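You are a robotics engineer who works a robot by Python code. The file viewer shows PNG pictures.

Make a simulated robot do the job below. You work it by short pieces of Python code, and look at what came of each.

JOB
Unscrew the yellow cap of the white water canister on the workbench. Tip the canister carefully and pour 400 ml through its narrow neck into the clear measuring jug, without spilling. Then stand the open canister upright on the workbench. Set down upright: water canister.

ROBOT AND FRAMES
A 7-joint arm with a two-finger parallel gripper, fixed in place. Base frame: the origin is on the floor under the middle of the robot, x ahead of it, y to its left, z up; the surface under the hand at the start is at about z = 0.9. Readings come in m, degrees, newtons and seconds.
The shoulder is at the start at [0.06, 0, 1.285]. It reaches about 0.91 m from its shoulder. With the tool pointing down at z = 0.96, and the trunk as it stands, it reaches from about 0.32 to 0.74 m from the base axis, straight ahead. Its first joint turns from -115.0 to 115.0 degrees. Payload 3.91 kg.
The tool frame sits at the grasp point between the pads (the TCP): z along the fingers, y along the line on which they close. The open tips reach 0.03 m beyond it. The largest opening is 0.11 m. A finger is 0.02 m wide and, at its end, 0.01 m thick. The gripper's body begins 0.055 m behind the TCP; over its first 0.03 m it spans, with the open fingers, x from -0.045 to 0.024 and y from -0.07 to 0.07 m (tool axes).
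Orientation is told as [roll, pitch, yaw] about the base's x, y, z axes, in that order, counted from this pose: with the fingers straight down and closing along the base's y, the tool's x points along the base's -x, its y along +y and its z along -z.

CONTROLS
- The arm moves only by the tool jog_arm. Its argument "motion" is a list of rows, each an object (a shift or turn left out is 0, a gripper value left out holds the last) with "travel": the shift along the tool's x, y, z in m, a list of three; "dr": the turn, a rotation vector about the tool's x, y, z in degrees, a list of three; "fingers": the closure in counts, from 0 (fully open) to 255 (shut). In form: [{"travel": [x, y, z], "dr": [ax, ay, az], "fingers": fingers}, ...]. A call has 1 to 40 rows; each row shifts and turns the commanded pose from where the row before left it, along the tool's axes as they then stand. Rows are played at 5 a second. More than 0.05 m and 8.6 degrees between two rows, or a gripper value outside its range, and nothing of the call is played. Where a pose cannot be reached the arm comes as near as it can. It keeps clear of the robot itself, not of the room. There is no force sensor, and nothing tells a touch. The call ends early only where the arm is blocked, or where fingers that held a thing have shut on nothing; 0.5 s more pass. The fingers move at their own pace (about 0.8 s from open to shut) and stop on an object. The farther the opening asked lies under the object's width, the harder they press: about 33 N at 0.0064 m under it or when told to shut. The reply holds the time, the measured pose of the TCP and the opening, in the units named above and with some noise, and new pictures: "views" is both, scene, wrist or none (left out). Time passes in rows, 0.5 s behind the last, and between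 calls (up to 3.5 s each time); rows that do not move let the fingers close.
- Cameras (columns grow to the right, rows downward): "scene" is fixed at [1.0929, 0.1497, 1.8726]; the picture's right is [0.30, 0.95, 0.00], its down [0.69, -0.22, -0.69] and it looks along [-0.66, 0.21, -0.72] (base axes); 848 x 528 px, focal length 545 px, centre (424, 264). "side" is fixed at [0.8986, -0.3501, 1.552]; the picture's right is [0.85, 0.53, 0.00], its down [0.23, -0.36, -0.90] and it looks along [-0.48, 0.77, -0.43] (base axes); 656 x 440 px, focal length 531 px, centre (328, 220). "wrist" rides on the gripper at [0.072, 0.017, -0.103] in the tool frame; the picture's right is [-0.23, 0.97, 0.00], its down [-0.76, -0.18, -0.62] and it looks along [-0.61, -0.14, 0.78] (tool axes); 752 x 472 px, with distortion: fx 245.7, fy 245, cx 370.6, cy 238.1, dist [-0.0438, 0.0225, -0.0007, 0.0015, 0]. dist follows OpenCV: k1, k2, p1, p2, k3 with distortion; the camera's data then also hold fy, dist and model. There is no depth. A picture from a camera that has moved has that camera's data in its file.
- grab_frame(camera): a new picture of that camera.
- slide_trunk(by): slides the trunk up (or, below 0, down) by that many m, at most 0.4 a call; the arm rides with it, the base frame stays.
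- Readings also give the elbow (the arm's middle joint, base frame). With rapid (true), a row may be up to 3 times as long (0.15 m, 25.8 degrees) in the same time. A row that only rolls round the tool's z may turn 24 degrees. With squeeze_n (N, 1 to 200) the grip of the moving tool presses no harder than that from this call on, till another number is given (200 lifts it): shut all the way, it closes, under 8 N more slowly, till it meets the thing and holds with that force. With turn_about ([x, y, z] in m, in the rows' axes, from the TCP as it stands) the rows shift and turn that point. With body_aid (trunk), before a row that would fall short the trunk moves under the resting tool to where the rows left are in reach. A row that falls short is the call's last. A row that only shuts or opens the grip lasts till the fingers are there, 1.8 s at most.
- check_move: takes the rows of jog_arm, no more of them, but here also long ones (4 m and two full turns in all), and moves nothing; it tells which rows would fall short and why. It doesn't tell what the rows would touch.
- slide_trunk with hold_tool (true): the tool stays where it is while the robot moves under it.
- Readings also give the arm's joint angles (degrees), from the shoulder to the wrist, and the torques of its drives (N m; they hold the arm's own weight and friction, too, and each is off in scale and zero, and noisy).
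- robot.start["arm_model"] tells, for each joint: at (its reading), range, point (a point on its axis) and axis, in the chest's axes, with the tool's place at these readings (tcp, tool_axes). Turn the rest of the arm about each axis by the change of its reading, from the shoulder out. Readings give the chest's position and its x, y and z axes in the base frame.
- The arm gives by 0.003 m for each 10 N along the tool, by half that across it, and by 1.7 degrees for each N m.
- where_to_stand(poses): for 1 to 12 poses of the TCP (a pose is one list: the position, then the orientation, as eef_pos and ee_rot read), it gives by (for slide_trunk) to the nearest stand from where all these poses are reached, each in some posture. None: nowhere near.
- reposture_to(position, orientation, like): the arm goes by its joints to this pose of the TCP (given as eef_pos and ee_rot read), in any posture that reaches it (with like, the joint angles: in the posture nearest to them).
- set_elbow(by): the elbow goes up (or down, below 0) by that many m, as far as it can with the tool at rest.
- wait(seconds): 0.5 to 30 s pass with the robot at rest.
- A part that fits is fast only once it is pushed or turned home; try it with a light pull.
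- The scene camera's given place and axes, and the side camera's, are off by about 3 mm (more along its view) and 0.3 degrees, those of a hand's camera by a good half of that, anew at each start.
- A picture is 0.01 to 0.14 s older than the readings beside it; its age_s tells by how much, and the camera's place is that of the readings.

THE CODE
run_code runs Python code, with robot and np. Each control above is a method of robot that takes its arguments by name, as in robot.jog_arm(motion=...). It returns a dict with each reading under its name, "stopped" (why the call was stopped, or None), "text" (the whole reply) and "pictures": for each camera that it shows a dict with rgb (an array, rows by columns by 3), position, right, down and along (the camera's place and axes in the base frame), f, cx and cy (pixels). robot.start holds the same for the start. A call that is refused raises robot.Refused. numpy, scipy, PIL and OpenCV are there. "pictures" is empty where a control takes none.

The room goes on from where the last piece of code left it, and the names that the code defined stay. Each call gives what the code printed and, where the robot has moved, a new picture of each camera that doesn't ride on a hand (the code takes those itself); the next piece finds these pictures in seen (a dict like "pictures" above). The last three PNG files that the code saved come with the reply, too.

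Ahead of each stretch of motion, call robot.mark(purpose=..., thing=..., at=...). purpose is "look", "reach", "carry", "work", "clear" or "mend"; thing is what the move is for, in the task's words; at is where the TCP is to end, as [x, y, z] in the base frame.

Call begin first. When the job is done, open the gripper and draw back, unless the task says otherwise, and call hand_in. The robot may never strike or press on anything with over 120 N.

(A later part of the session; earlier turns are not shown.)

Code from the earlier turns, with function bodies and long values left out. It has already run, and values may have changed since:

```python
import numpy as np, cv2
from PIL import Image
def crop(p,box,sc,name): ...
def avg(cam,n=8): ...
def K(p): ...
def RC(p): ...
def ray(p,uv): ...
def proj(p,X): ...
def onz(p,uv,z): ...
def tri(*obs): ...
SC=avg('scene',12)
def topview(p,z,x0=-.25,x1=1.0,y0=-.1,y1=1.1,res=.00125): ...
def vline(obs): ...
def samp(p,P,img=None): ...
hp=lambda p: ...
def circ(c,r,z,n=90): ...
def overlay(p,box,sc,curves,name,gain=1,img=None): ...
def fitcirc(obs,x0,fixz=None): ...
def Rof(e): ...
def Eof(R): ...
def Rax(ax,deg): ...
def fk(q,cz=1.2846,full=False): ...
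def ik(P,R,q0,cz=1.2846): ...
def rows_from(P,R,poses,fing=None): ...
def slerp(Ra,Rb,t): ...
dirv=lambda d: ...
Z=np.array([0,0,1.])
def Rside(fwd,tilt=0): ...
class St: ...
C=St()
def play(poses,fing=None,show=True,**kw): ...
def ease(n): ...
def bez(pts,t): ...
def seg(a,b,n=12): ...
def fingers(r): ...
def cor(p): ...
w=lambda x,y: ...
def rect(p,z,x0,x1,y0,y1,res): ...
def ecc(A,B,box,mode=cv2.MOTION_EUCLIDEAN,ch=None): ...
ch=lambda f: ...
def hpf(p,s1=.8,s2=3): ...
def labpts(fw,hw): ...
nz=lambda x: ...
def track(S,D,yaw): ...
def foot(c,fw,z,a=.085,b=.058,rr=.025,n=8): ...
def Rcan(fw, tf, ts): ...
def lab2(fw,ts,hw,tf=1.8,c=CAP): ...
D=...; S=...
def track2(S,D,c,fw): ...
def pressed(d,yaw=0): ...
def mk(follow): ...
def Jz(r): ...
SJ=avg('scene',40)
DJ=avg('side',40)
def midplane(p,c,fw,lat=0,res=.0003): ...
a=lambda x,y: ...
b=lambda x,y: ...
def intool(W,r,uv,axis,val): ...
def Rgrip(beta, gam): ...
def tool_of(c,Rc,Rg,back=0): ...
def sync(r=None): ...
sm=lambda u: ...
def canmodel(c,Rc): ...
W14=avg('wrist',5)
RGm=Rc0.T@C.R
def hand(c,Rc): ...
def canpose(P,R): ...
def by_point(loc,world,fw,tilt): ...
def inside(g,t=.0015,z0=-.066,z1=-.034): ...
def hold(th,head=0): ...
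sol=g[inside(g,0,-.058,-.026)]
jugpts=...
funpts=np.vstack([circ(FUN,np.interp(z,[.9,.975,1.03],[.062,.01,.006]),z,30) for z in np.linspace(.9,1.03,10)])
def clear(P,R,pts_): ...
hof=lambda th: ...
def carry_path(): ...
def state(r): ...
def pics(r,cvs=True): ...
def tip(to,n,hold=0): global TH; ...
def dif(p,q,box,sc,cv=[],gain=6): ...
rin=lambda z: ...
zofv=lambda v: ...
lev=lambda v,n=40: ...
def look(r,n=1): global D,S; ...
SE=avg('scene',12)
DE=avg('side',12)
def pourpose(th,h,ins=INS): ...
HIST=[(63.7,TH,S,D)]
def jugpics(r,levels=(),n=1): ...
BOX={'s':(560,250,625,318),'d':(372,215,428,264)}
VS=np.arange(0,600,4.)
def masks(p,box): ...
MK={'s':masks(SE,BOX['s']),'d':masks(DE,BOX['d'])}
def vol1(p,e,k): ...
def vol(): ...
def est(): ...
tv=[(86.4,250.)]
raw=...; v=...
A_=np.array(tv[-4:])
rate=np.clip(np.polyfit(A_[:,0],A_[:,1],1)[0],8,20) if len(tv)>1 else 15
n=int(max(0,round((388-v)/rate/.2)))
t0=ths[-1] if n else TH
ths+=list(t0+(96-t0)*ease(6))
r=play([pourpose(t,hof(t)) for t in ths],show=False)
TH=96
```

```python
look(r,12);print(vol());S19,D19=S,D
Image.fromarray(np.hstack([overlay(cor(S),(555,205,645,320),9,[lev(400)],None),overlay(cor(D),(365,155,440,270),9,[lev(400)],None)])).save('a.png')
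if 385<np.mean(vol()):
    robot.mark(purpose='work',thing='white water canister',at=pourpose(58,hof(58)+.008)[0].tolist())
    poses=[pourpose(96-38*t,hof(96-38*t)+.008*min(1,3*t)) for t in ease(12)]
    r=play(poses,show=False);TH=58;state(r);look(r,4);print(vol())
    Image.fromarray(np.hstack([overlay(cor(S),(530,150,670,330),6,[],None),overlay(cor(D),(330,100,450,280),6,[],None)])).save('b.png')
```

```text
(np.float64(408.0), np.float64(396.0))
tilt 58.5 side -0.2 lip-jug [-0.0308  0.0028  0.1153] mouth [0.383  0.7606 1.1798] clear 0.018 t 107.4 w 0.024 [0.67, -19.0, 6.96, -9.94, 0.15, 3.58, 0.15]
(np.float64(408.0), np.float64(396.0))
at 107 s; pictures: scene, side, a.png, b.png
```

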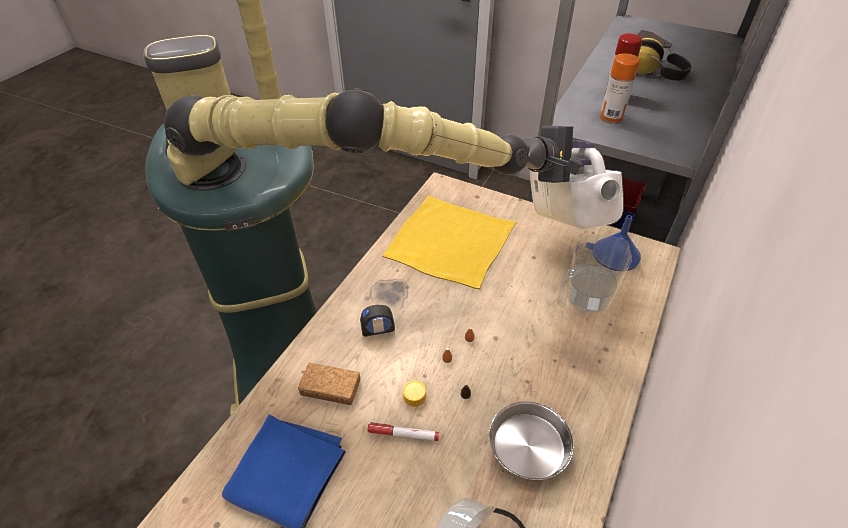

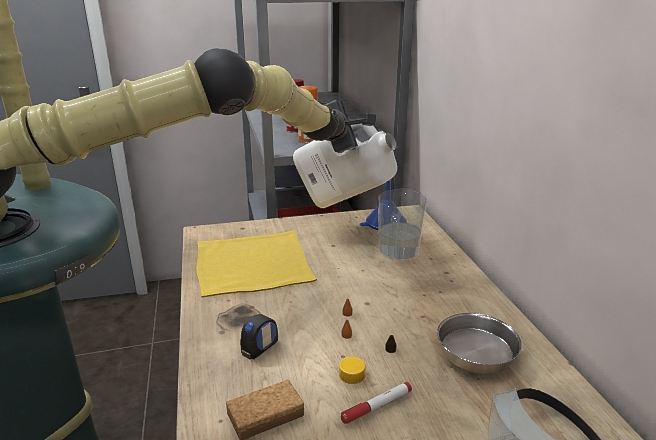

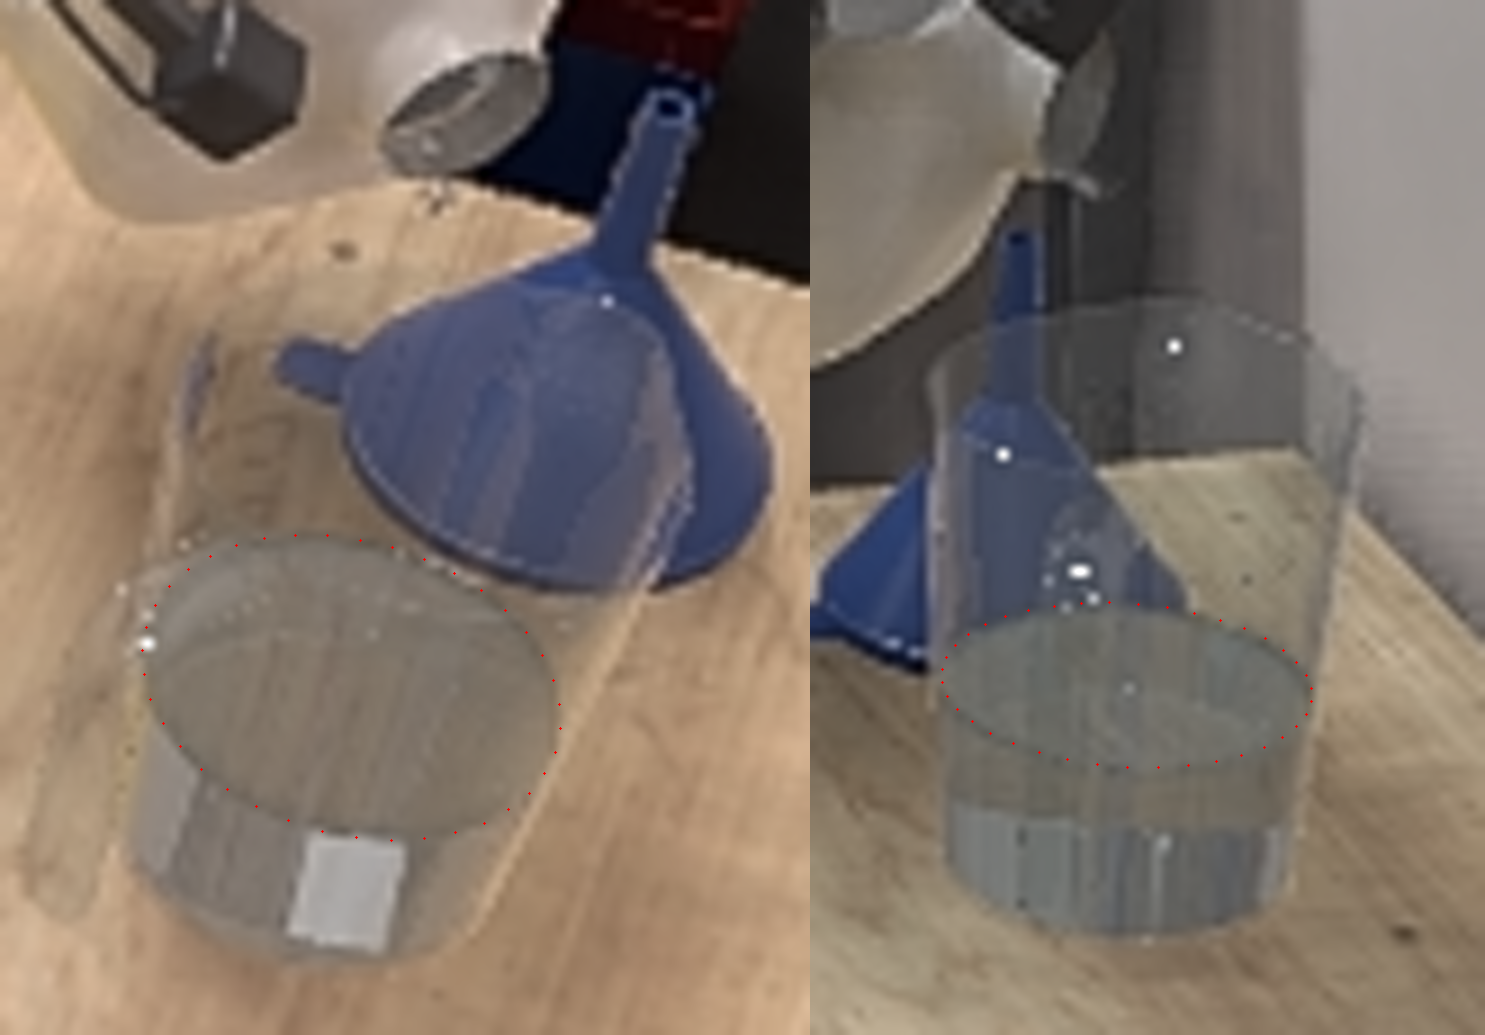

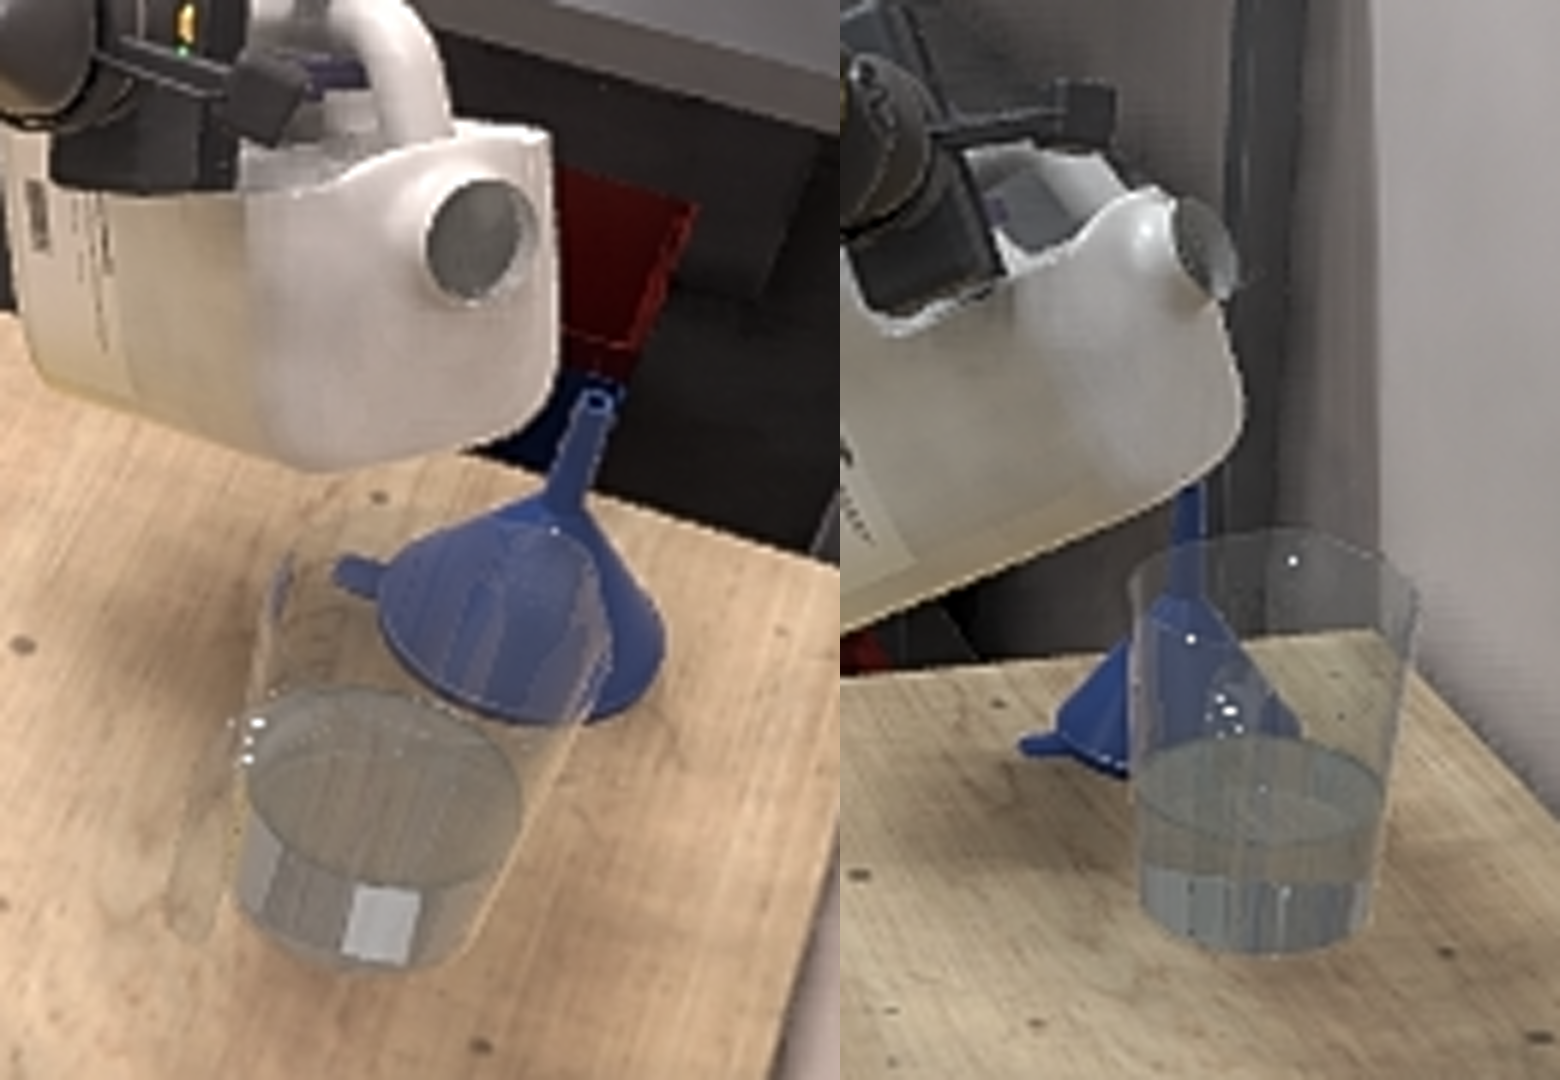

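```python
C.P=np.array(r['eef_pos'])
CF=np.array([.329,.402,1.172]);FF=52
Pf,Rf=hand(CF,Rcan(FF,0,0));P=C.P.copy()
other=np.vstack([circ(c,.013,z,12) for c in((.451,.452),(.49,.39)) for z in(.9,.92,.94)]+[circ((.362,y),.02,z,12) for y in(.25,.27,.285) for z in(.9,.93,.965)])
poses=[]
for t in ease(27):
    u=min(1,t/.85);poses.append((bez([P,P+[-.06,-.07,0],Pf+[-.02,.04,.13],Pf+Z*.09,Pf+Z*.015],t),Rcan(-1+(FF+1)*(sm(u)+u)/2,58*(1-u)**1.6,0)@RGm))
cl=[]
for p_,R_ in poses:
    c,Rc=canpose(p_,R_);cl.append([clear(p_,R_,jugpts),clear(p_,R_,funpts),clear(p_,R_,other),(sol[::20]@Rc[2]).min()+c[2]])
cl=np.array(cl);print(cl.round(3).T)
rows=rows_from(C.P,C.R,poses);print(max(np.linalg.norm(x['travel']) for x in rows),max(np.linalg.norm(x['dr']) for x in rows))
ck=robot.check_move(motion=rows_from(C.P,C.R,poses+[(Pf,Rf),(Pf-Rf[:,2]*.12,Rf)]))['text'];print(ck)
if 'every row' in ck and cl[:,:3].min()>.012 and cl[:,3].min()>.91:
    robot.mark(purpose='carry',thing='white water canister',at=Pf.tolist())
    r=play(poses);r20=r;look(r,5);W=avg('wrist',2)
    c,Rc=canpose(np.array(r['eef_pos']),Rof(r['ee_rot']));print(c,Rc[:,2])
    overlay(cor(D),(215,165,365,365),5,canmodel(c,Rc),'a.png');overlay(cor(S),(350,190,500,365),6,canmodel(c,Rc),'b.png')
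    Image.fromarray(np.vstack([W14['rgb'],W['rgb']])).save('c.png')
```

```text
[[0.019 0.02  0.022 0.025 0.028 0.032 0.038 0.047 0.06  0.075 0.092 0.109 0.123 0.134 0.144 0.154 0.163 0.17  0.177 0.182 0.186 0.189 0.19  0.19
  0.191 0.191 0.191]
 [0.076 0.079 0.086 0.095 0.109 0.124 0.139 0.159 0.18  0.202 0.224 0.245 0.264 0.281 0.295 0.307 0.316 0.324 0.329 0.332 0.335 0.337 0.338 0.338
  0.338 0.338 0.338]
 [0.295 0.293 0.289 0.283 0.272 0.256 0.234 0.209 0.183 0.156 0.132 0.11  0.092 0.077 0.067 0.059 0.053 0.047 0.042 0.035 0.03  0.026 0.025 0.024
  0.024 0.024 0.024]
 [0.973 0.972 0.97  0.968 0.967 0.966 0.966 0.967 0.969 0.971 0.974 0.977 0.979 0.98  0.981 0.98  0.979 0.975 0.97  0.962 0.952 0.942 0.933 0.926
  0.92  0.917 0.915]]
0.03212182965920051 5.477210342931953
every row is in reach
t: 113.7
eef_pos: [0.2923, 0.3403, 1.0826]
ee_rot: [-0.8, 69.8, -48.7]
width: 0.024
joint angles: [-16.6, 58.9, 15.0, 117.7, 67.9, 59.1, 9.4]
joint torques: [-0.28, -13.99, 2.87, -3.13, 0.06, 3.94, -0.57]
elbow: [0.3927, 0.1106, 1.4537]
joints allow a turn about the tool's z of: [170.0, -290.0]
trunk travel left (down, up): [-0.87, 0.12]
chest position: [0.0007, 0.001, 1.2855]
chest axes: [[1.0, 0.0001, -0.0006], [-0.0001, 1.0, -0.0005], [0.0006, 0.0005, 1.0]]
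cmd [0.292  0.3398 1.0841] [ -0.4  69.8 -48.1] err mm [ 0.3  0.5 -1.5] [-0.2  0.   0.2]
[0.3298 0.4025 1.1853] [0.0018 0.0016 1.    ]
at 114 s; pictures: scene, side, a.png, b.png, c.png
```

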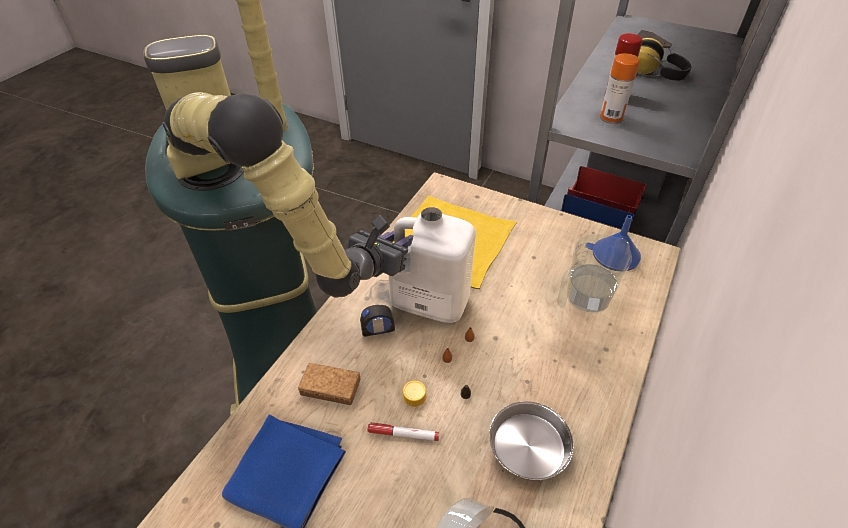

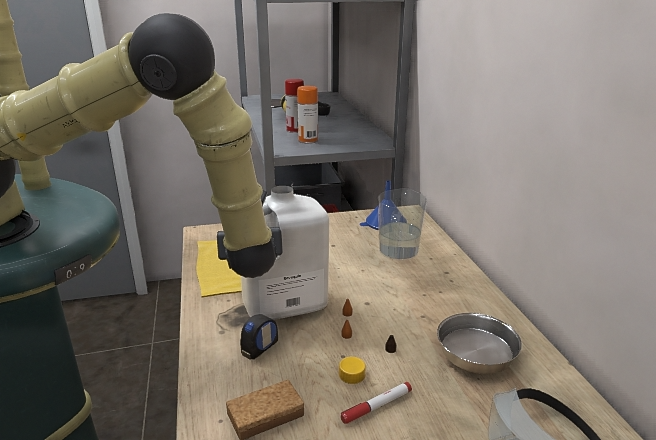

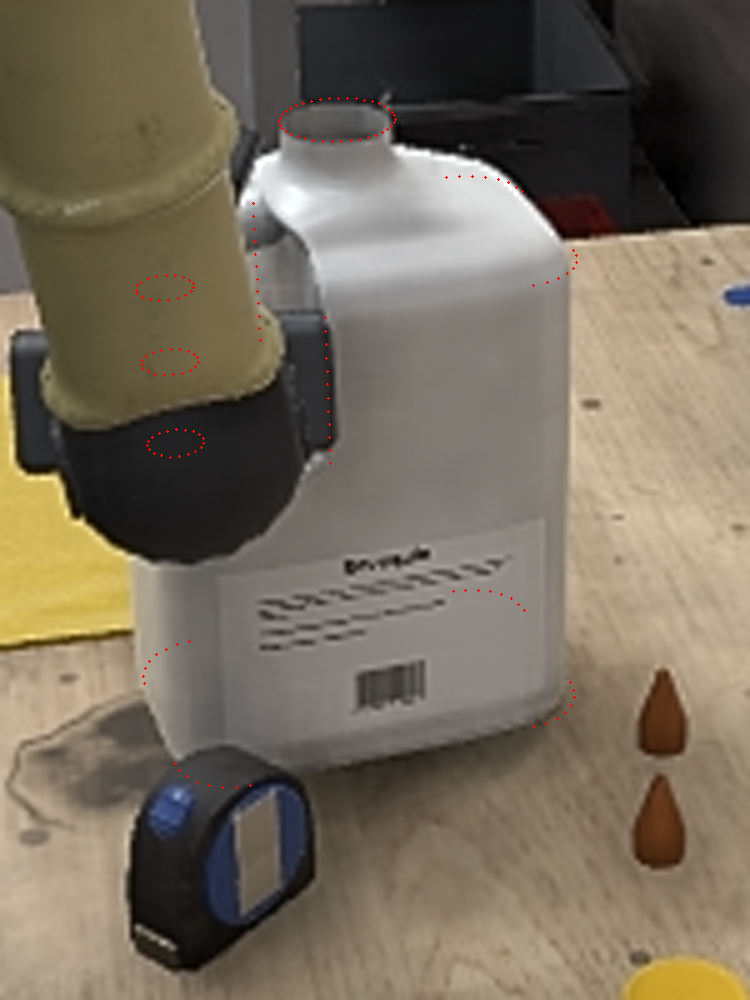

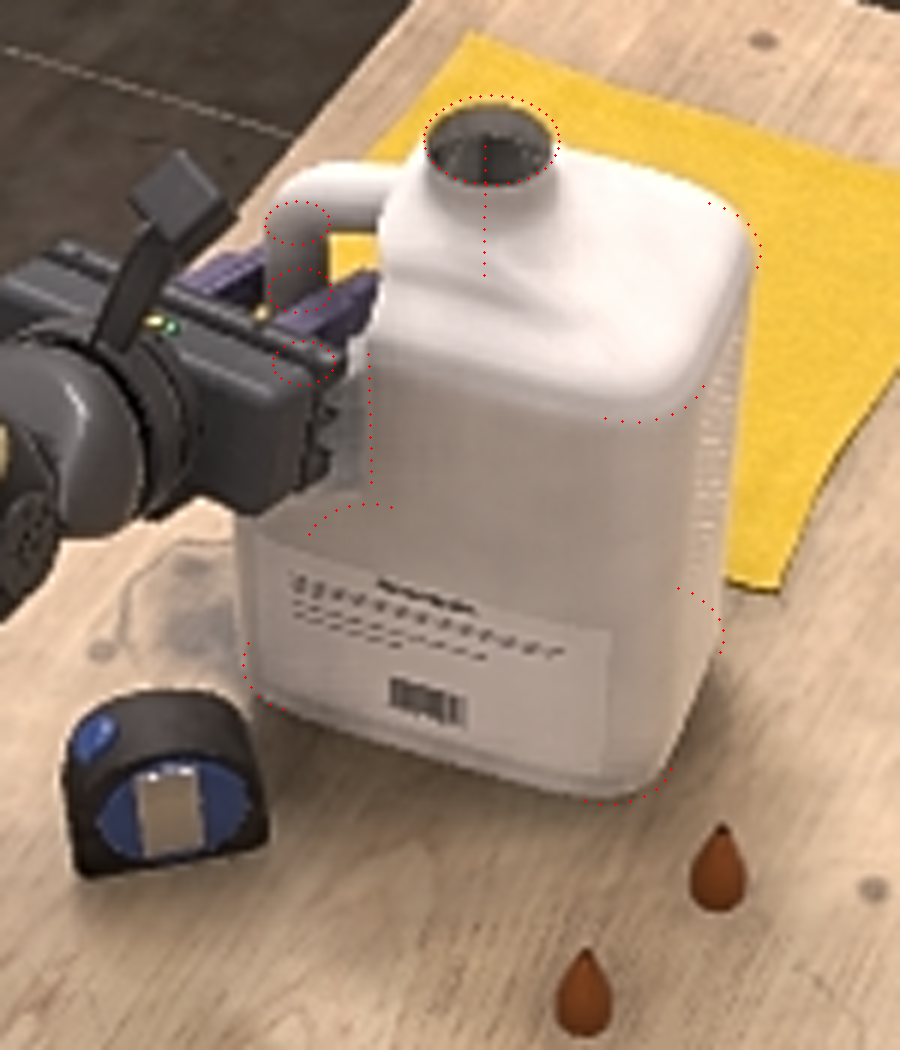

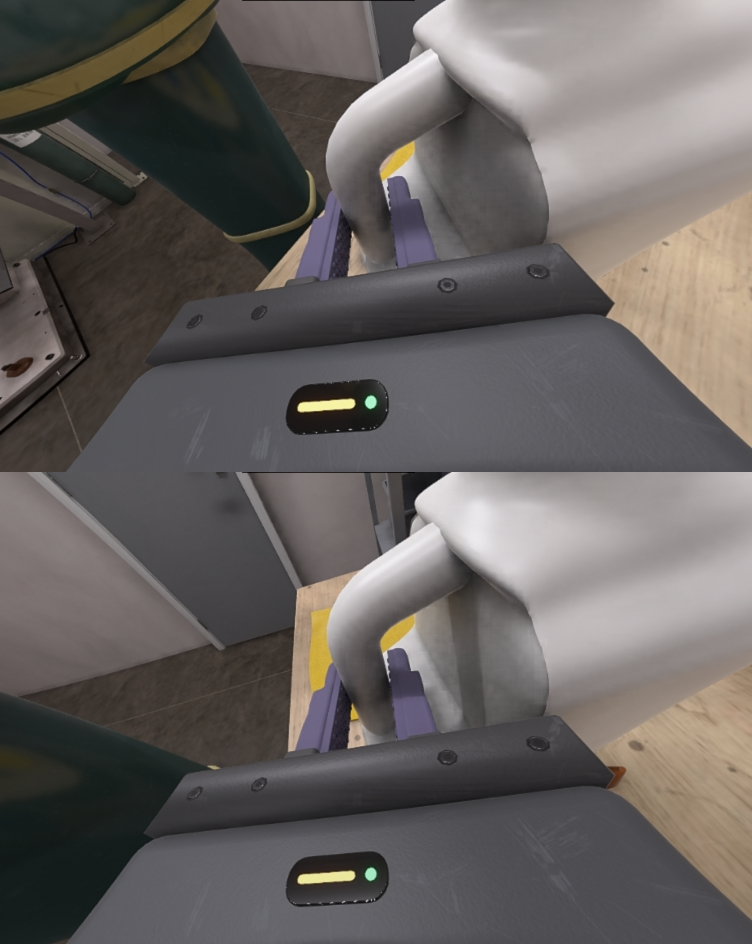

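```python
sync();P,R=C.P.copy(),C.R.copy()
robot.mark(purpose='carry',thing='white water canister',at=(P-Z*.0145).tolist())
r=play([(P-Z*.0145*t,R) for t in (.2,.5,.75,.92,1)])
robot.mark(purpose='clear',thing='white water canister',at=(C.P-R[:,2]*.13+Z*.02).tolist())
r=play([(C.P,C.R)],fing=[150])
W=avg('wrist',2);overlay(W,(200,0,620,320),3,[],'a.png');
```

```text
t: 114.9
eef_pos: [0.2897, 0.3381, 1.0694]
ee_rot: [1.0, 70.0, -47.1]
width: 0.024
joint angles: [-16.4, 61.1, 15.0, 117.1, 68.2, 58.4, 7.3]
joint torques: [0.4, -13.27, 2.71, -3.01, 0.12, 2.98, -0.26]
elbow: [0.3987, 0.1097, 1.4416]
joints allow a turn about the tool's z of: [170.0, -290.0]
trunk travel left (down, up): [-0.87, 0.12]
chest position: [-0.0003, 0.0005, 1.285]
chest axes: [[1.0, 0.0001, -0.0002], [-0.0001, 1.0, -0.0002], [0.0002, 0.0002, 1.0]]
cmd [0.2923 0.3403 1.0681] [ -0.8  69.8 -48.7] err mm [-2.6 -2.2  1.3] [-0.3  0.2 -0.5]
t: 115.7
eef_pos: [0.2899, 0.3384, 1.0692]
ee_rot: [-0.2, 69.8, -48.2]
width: 0.0451
joint angles: [-16.5, 61.0, 14.9, 117.0, 68.1, 58.4, 7.9]
joint torques: [-0.23, -12.76, 1.72, -2.68, -0.04, 1.54, -0.03]
elbow: [0.4003, 0.1131, 1.4419]
joints allow a turn about the tool's z of: [170.0, -290.0]
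trunk travel left (down, up): [-0.87, 0.12]
chest position: [-0.0004, 0.0005, 1.2849]
chest axes: [[1.0, 0.0001, -0.0001], [-0.0001, 1.0, -0.0001], [0.0001, 0.0001, 1.0]]
cmd [0.2923 0.3403 1.0681] [ -0.8  69.8 -48.7] err mm [-2.4 -1.9  1.1] [-0.1 -0.  -0.2]
at 116 s; pictures: scene, side, a.png
```

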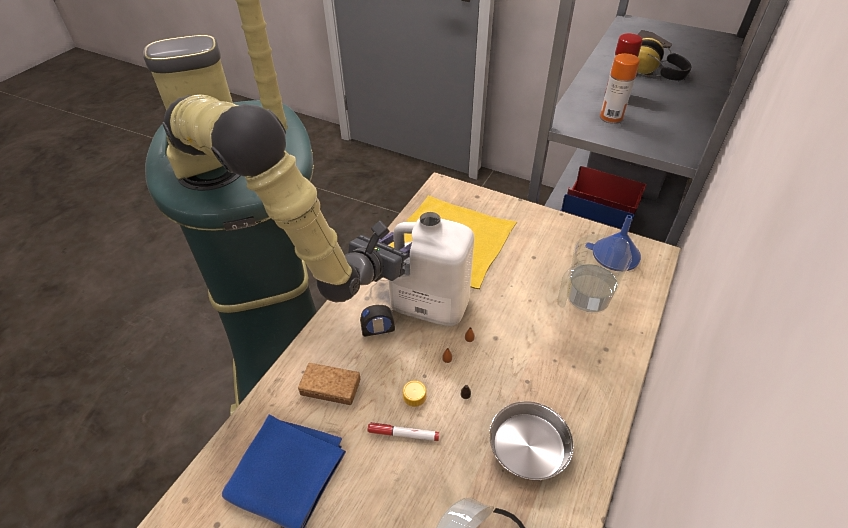

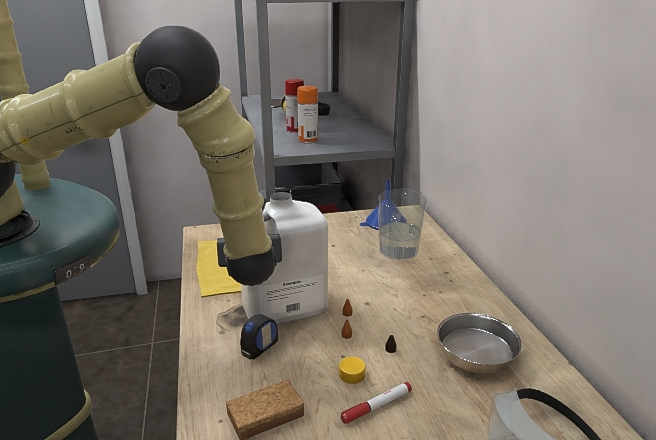

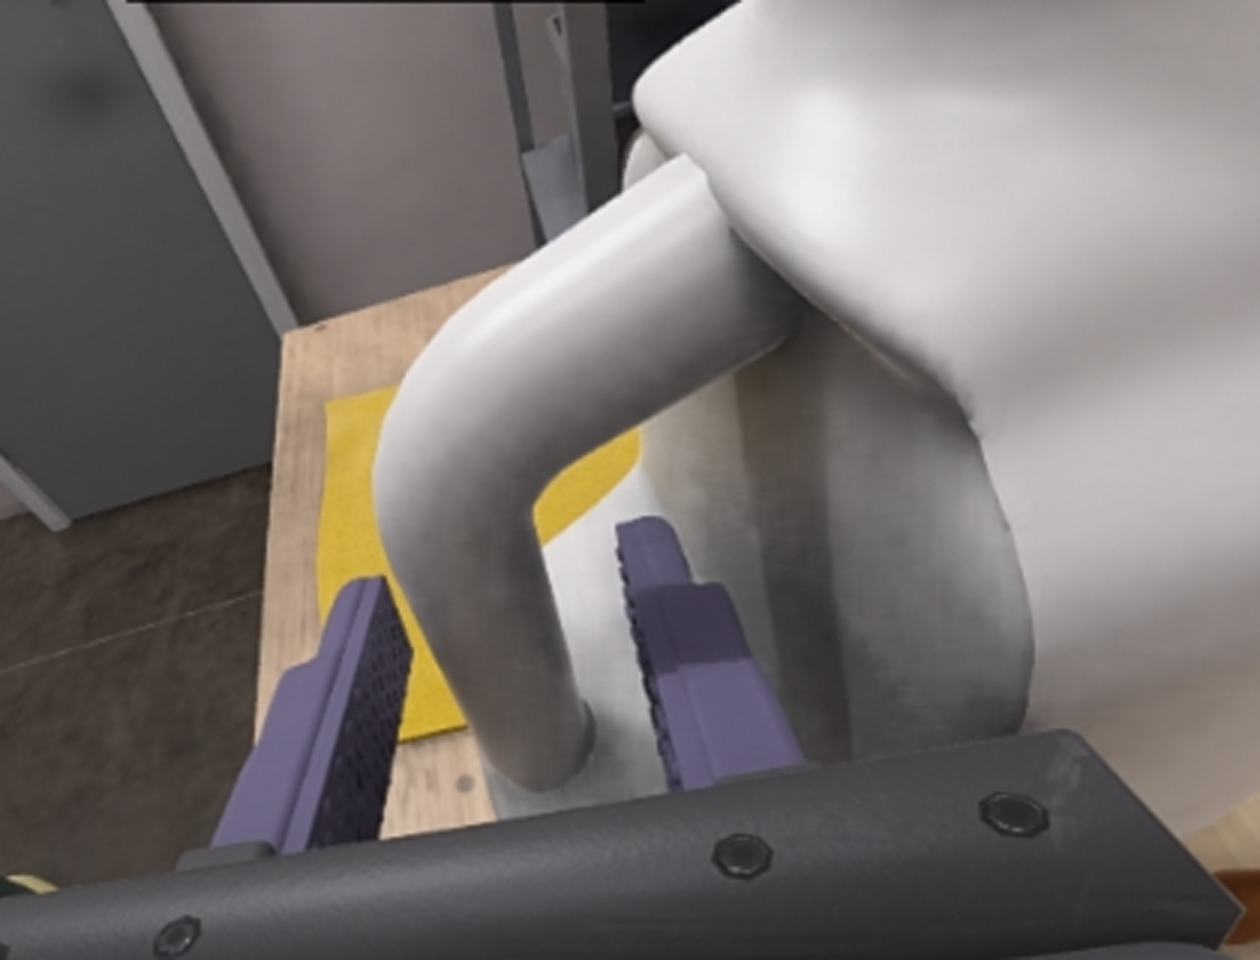

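```python
sync();P,R=C.P.copy(),C.R.copy();ts=ease(11)
poses=[(P-R[:,2]*.16*t+Z*.03*t**3,R) for t in ts]
fing=[150 if t<.62 else max(0,150*(1-(t-.62)/.3)) for t in ts]
ck=robot.check_move(motion=rows_from(P,R,poses))['text'];print(ck)
if 'every row' in ck:
    robot.mark(purpose='clear',thing='white water canister',at=poses[-1][0].tolist())
    r=play(poses,fing=fing);look(r,12)
    print('volume',vol1(S,SJ,'s'),vol1(D,DJ,'d'))
    print('canister',track2(S,D,CF+[.002,-.003,.002],52))
    Image.fromarray(np.hstack([overlay(SJ,(490,190,690,370),4,[],None),overlay(S,(490,190,690,370),4,[],None)])).save('a.png')
    Image.fromarray(dif(S,SC,(200,20,760,528),2,[],2)).save('b.png')
```

```text
every row is in reach
t: 118.9
eef_pos: [0.3938, 0.2281, 1.155]
ee_rot: [-0.9, 69.7, -48.5]
width: 0.1099
joint angles: [-6.0, 50.6, 6.2, 108.5, 50.9, 78.2, 20.8]
joint torques: [0.43, -12.35, 0.83, -5.42, 0.18, 1.59, -0.06]
elbow: [0.3809, 0.0403, 1.5007]
joints allow a turn about the tool's z of: [170.0, -280.0]
trunk travel left (down, up): [-0.87, 0.12]
chest position: [-0.0009, 0.0002, 1.2842]
chest axes: [[1.0, 0.0001, -0.0002], [-0.0001, 1.0, -0.0001], [0.0002, 0.0001, 1.0]]
cmd [0.3904 0.2268 1.1544] [ -0.2  69.8 -48.2] err mm [3.4 1.3 0.6] [ 0.4 -0.1  0.1]
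volume 416.0 400.0
canister (array([-0.21, -5.07, -0.74, 50.51, -1.11,  0.66]), np.float32(0.464))
at 119 s; pictures: scene, side, a.png, b.png
```

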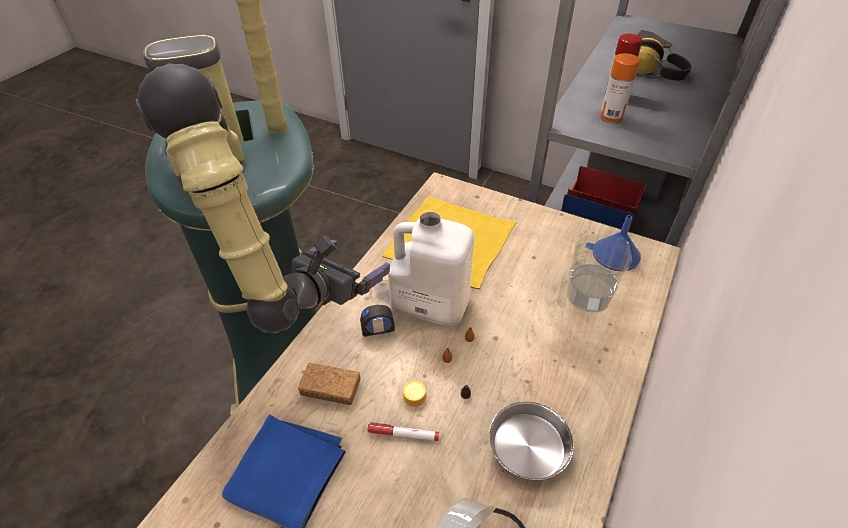

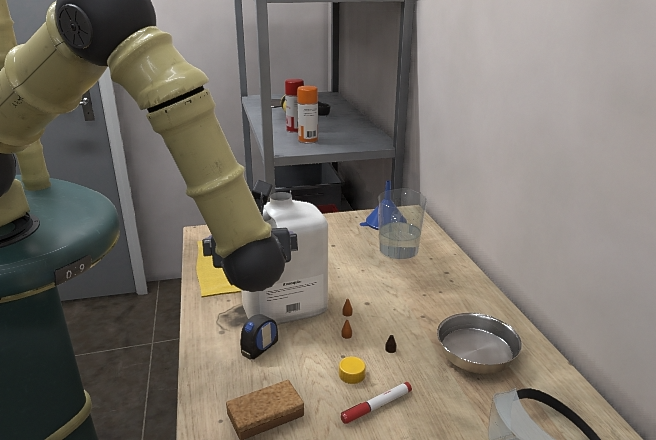

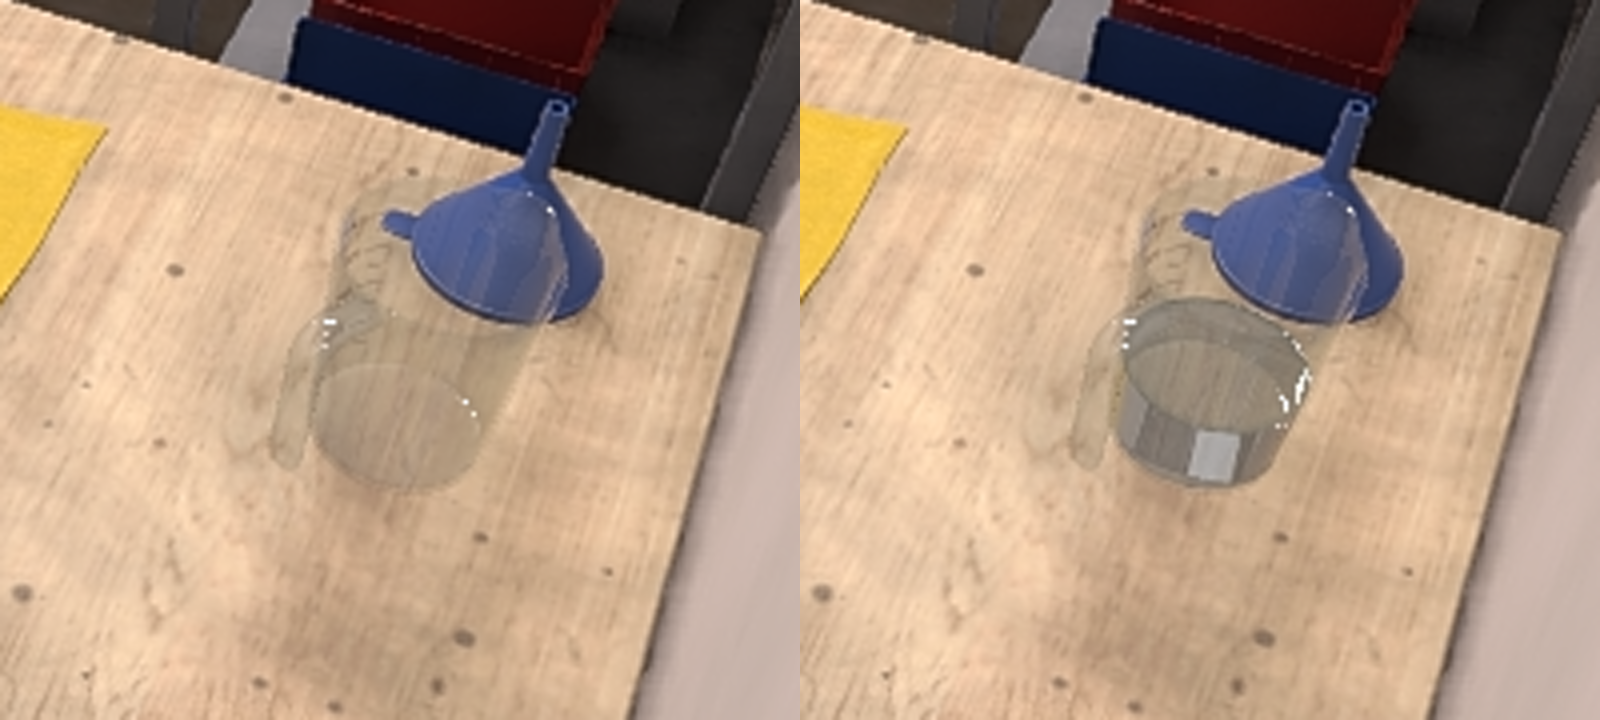

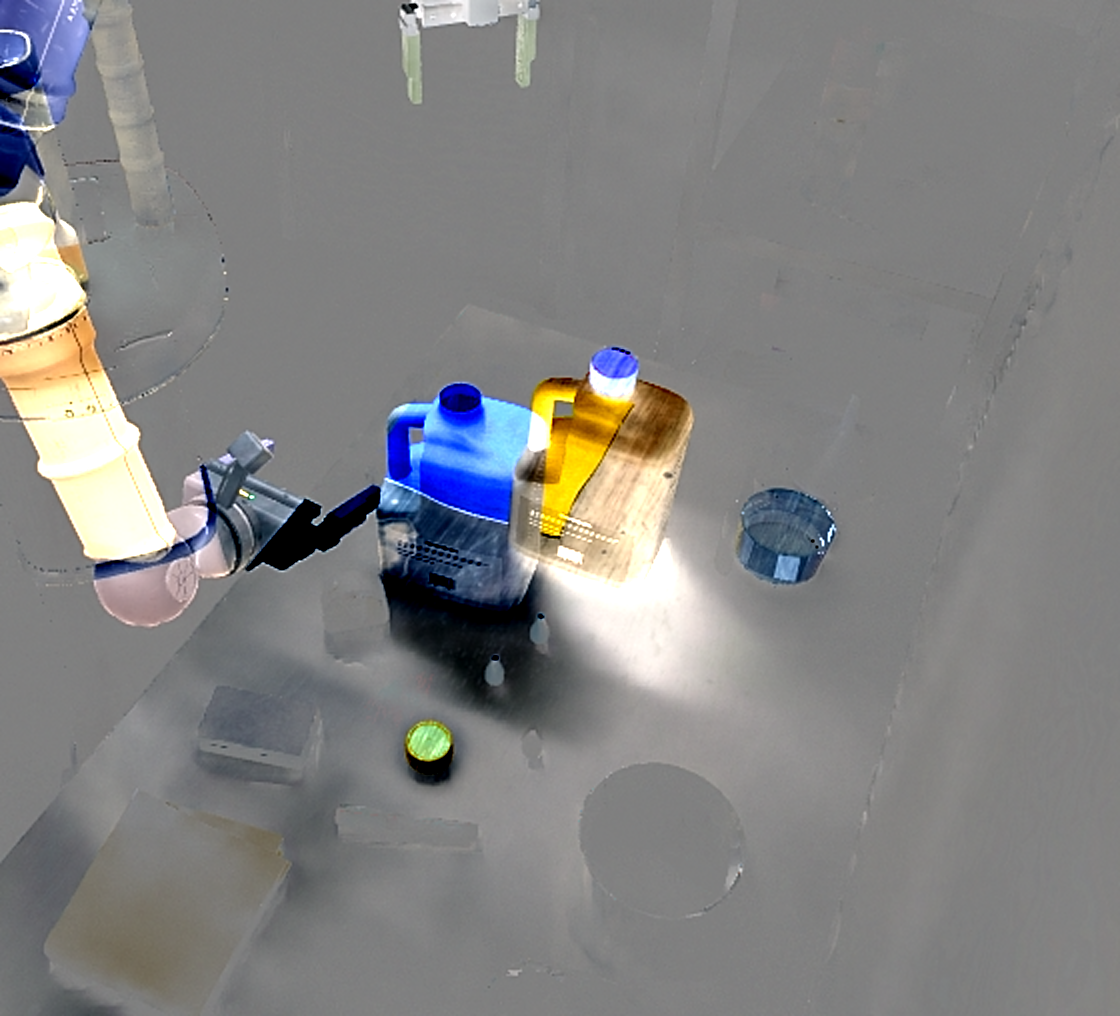

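Request:
hand_in()

```text
Handed in.
```

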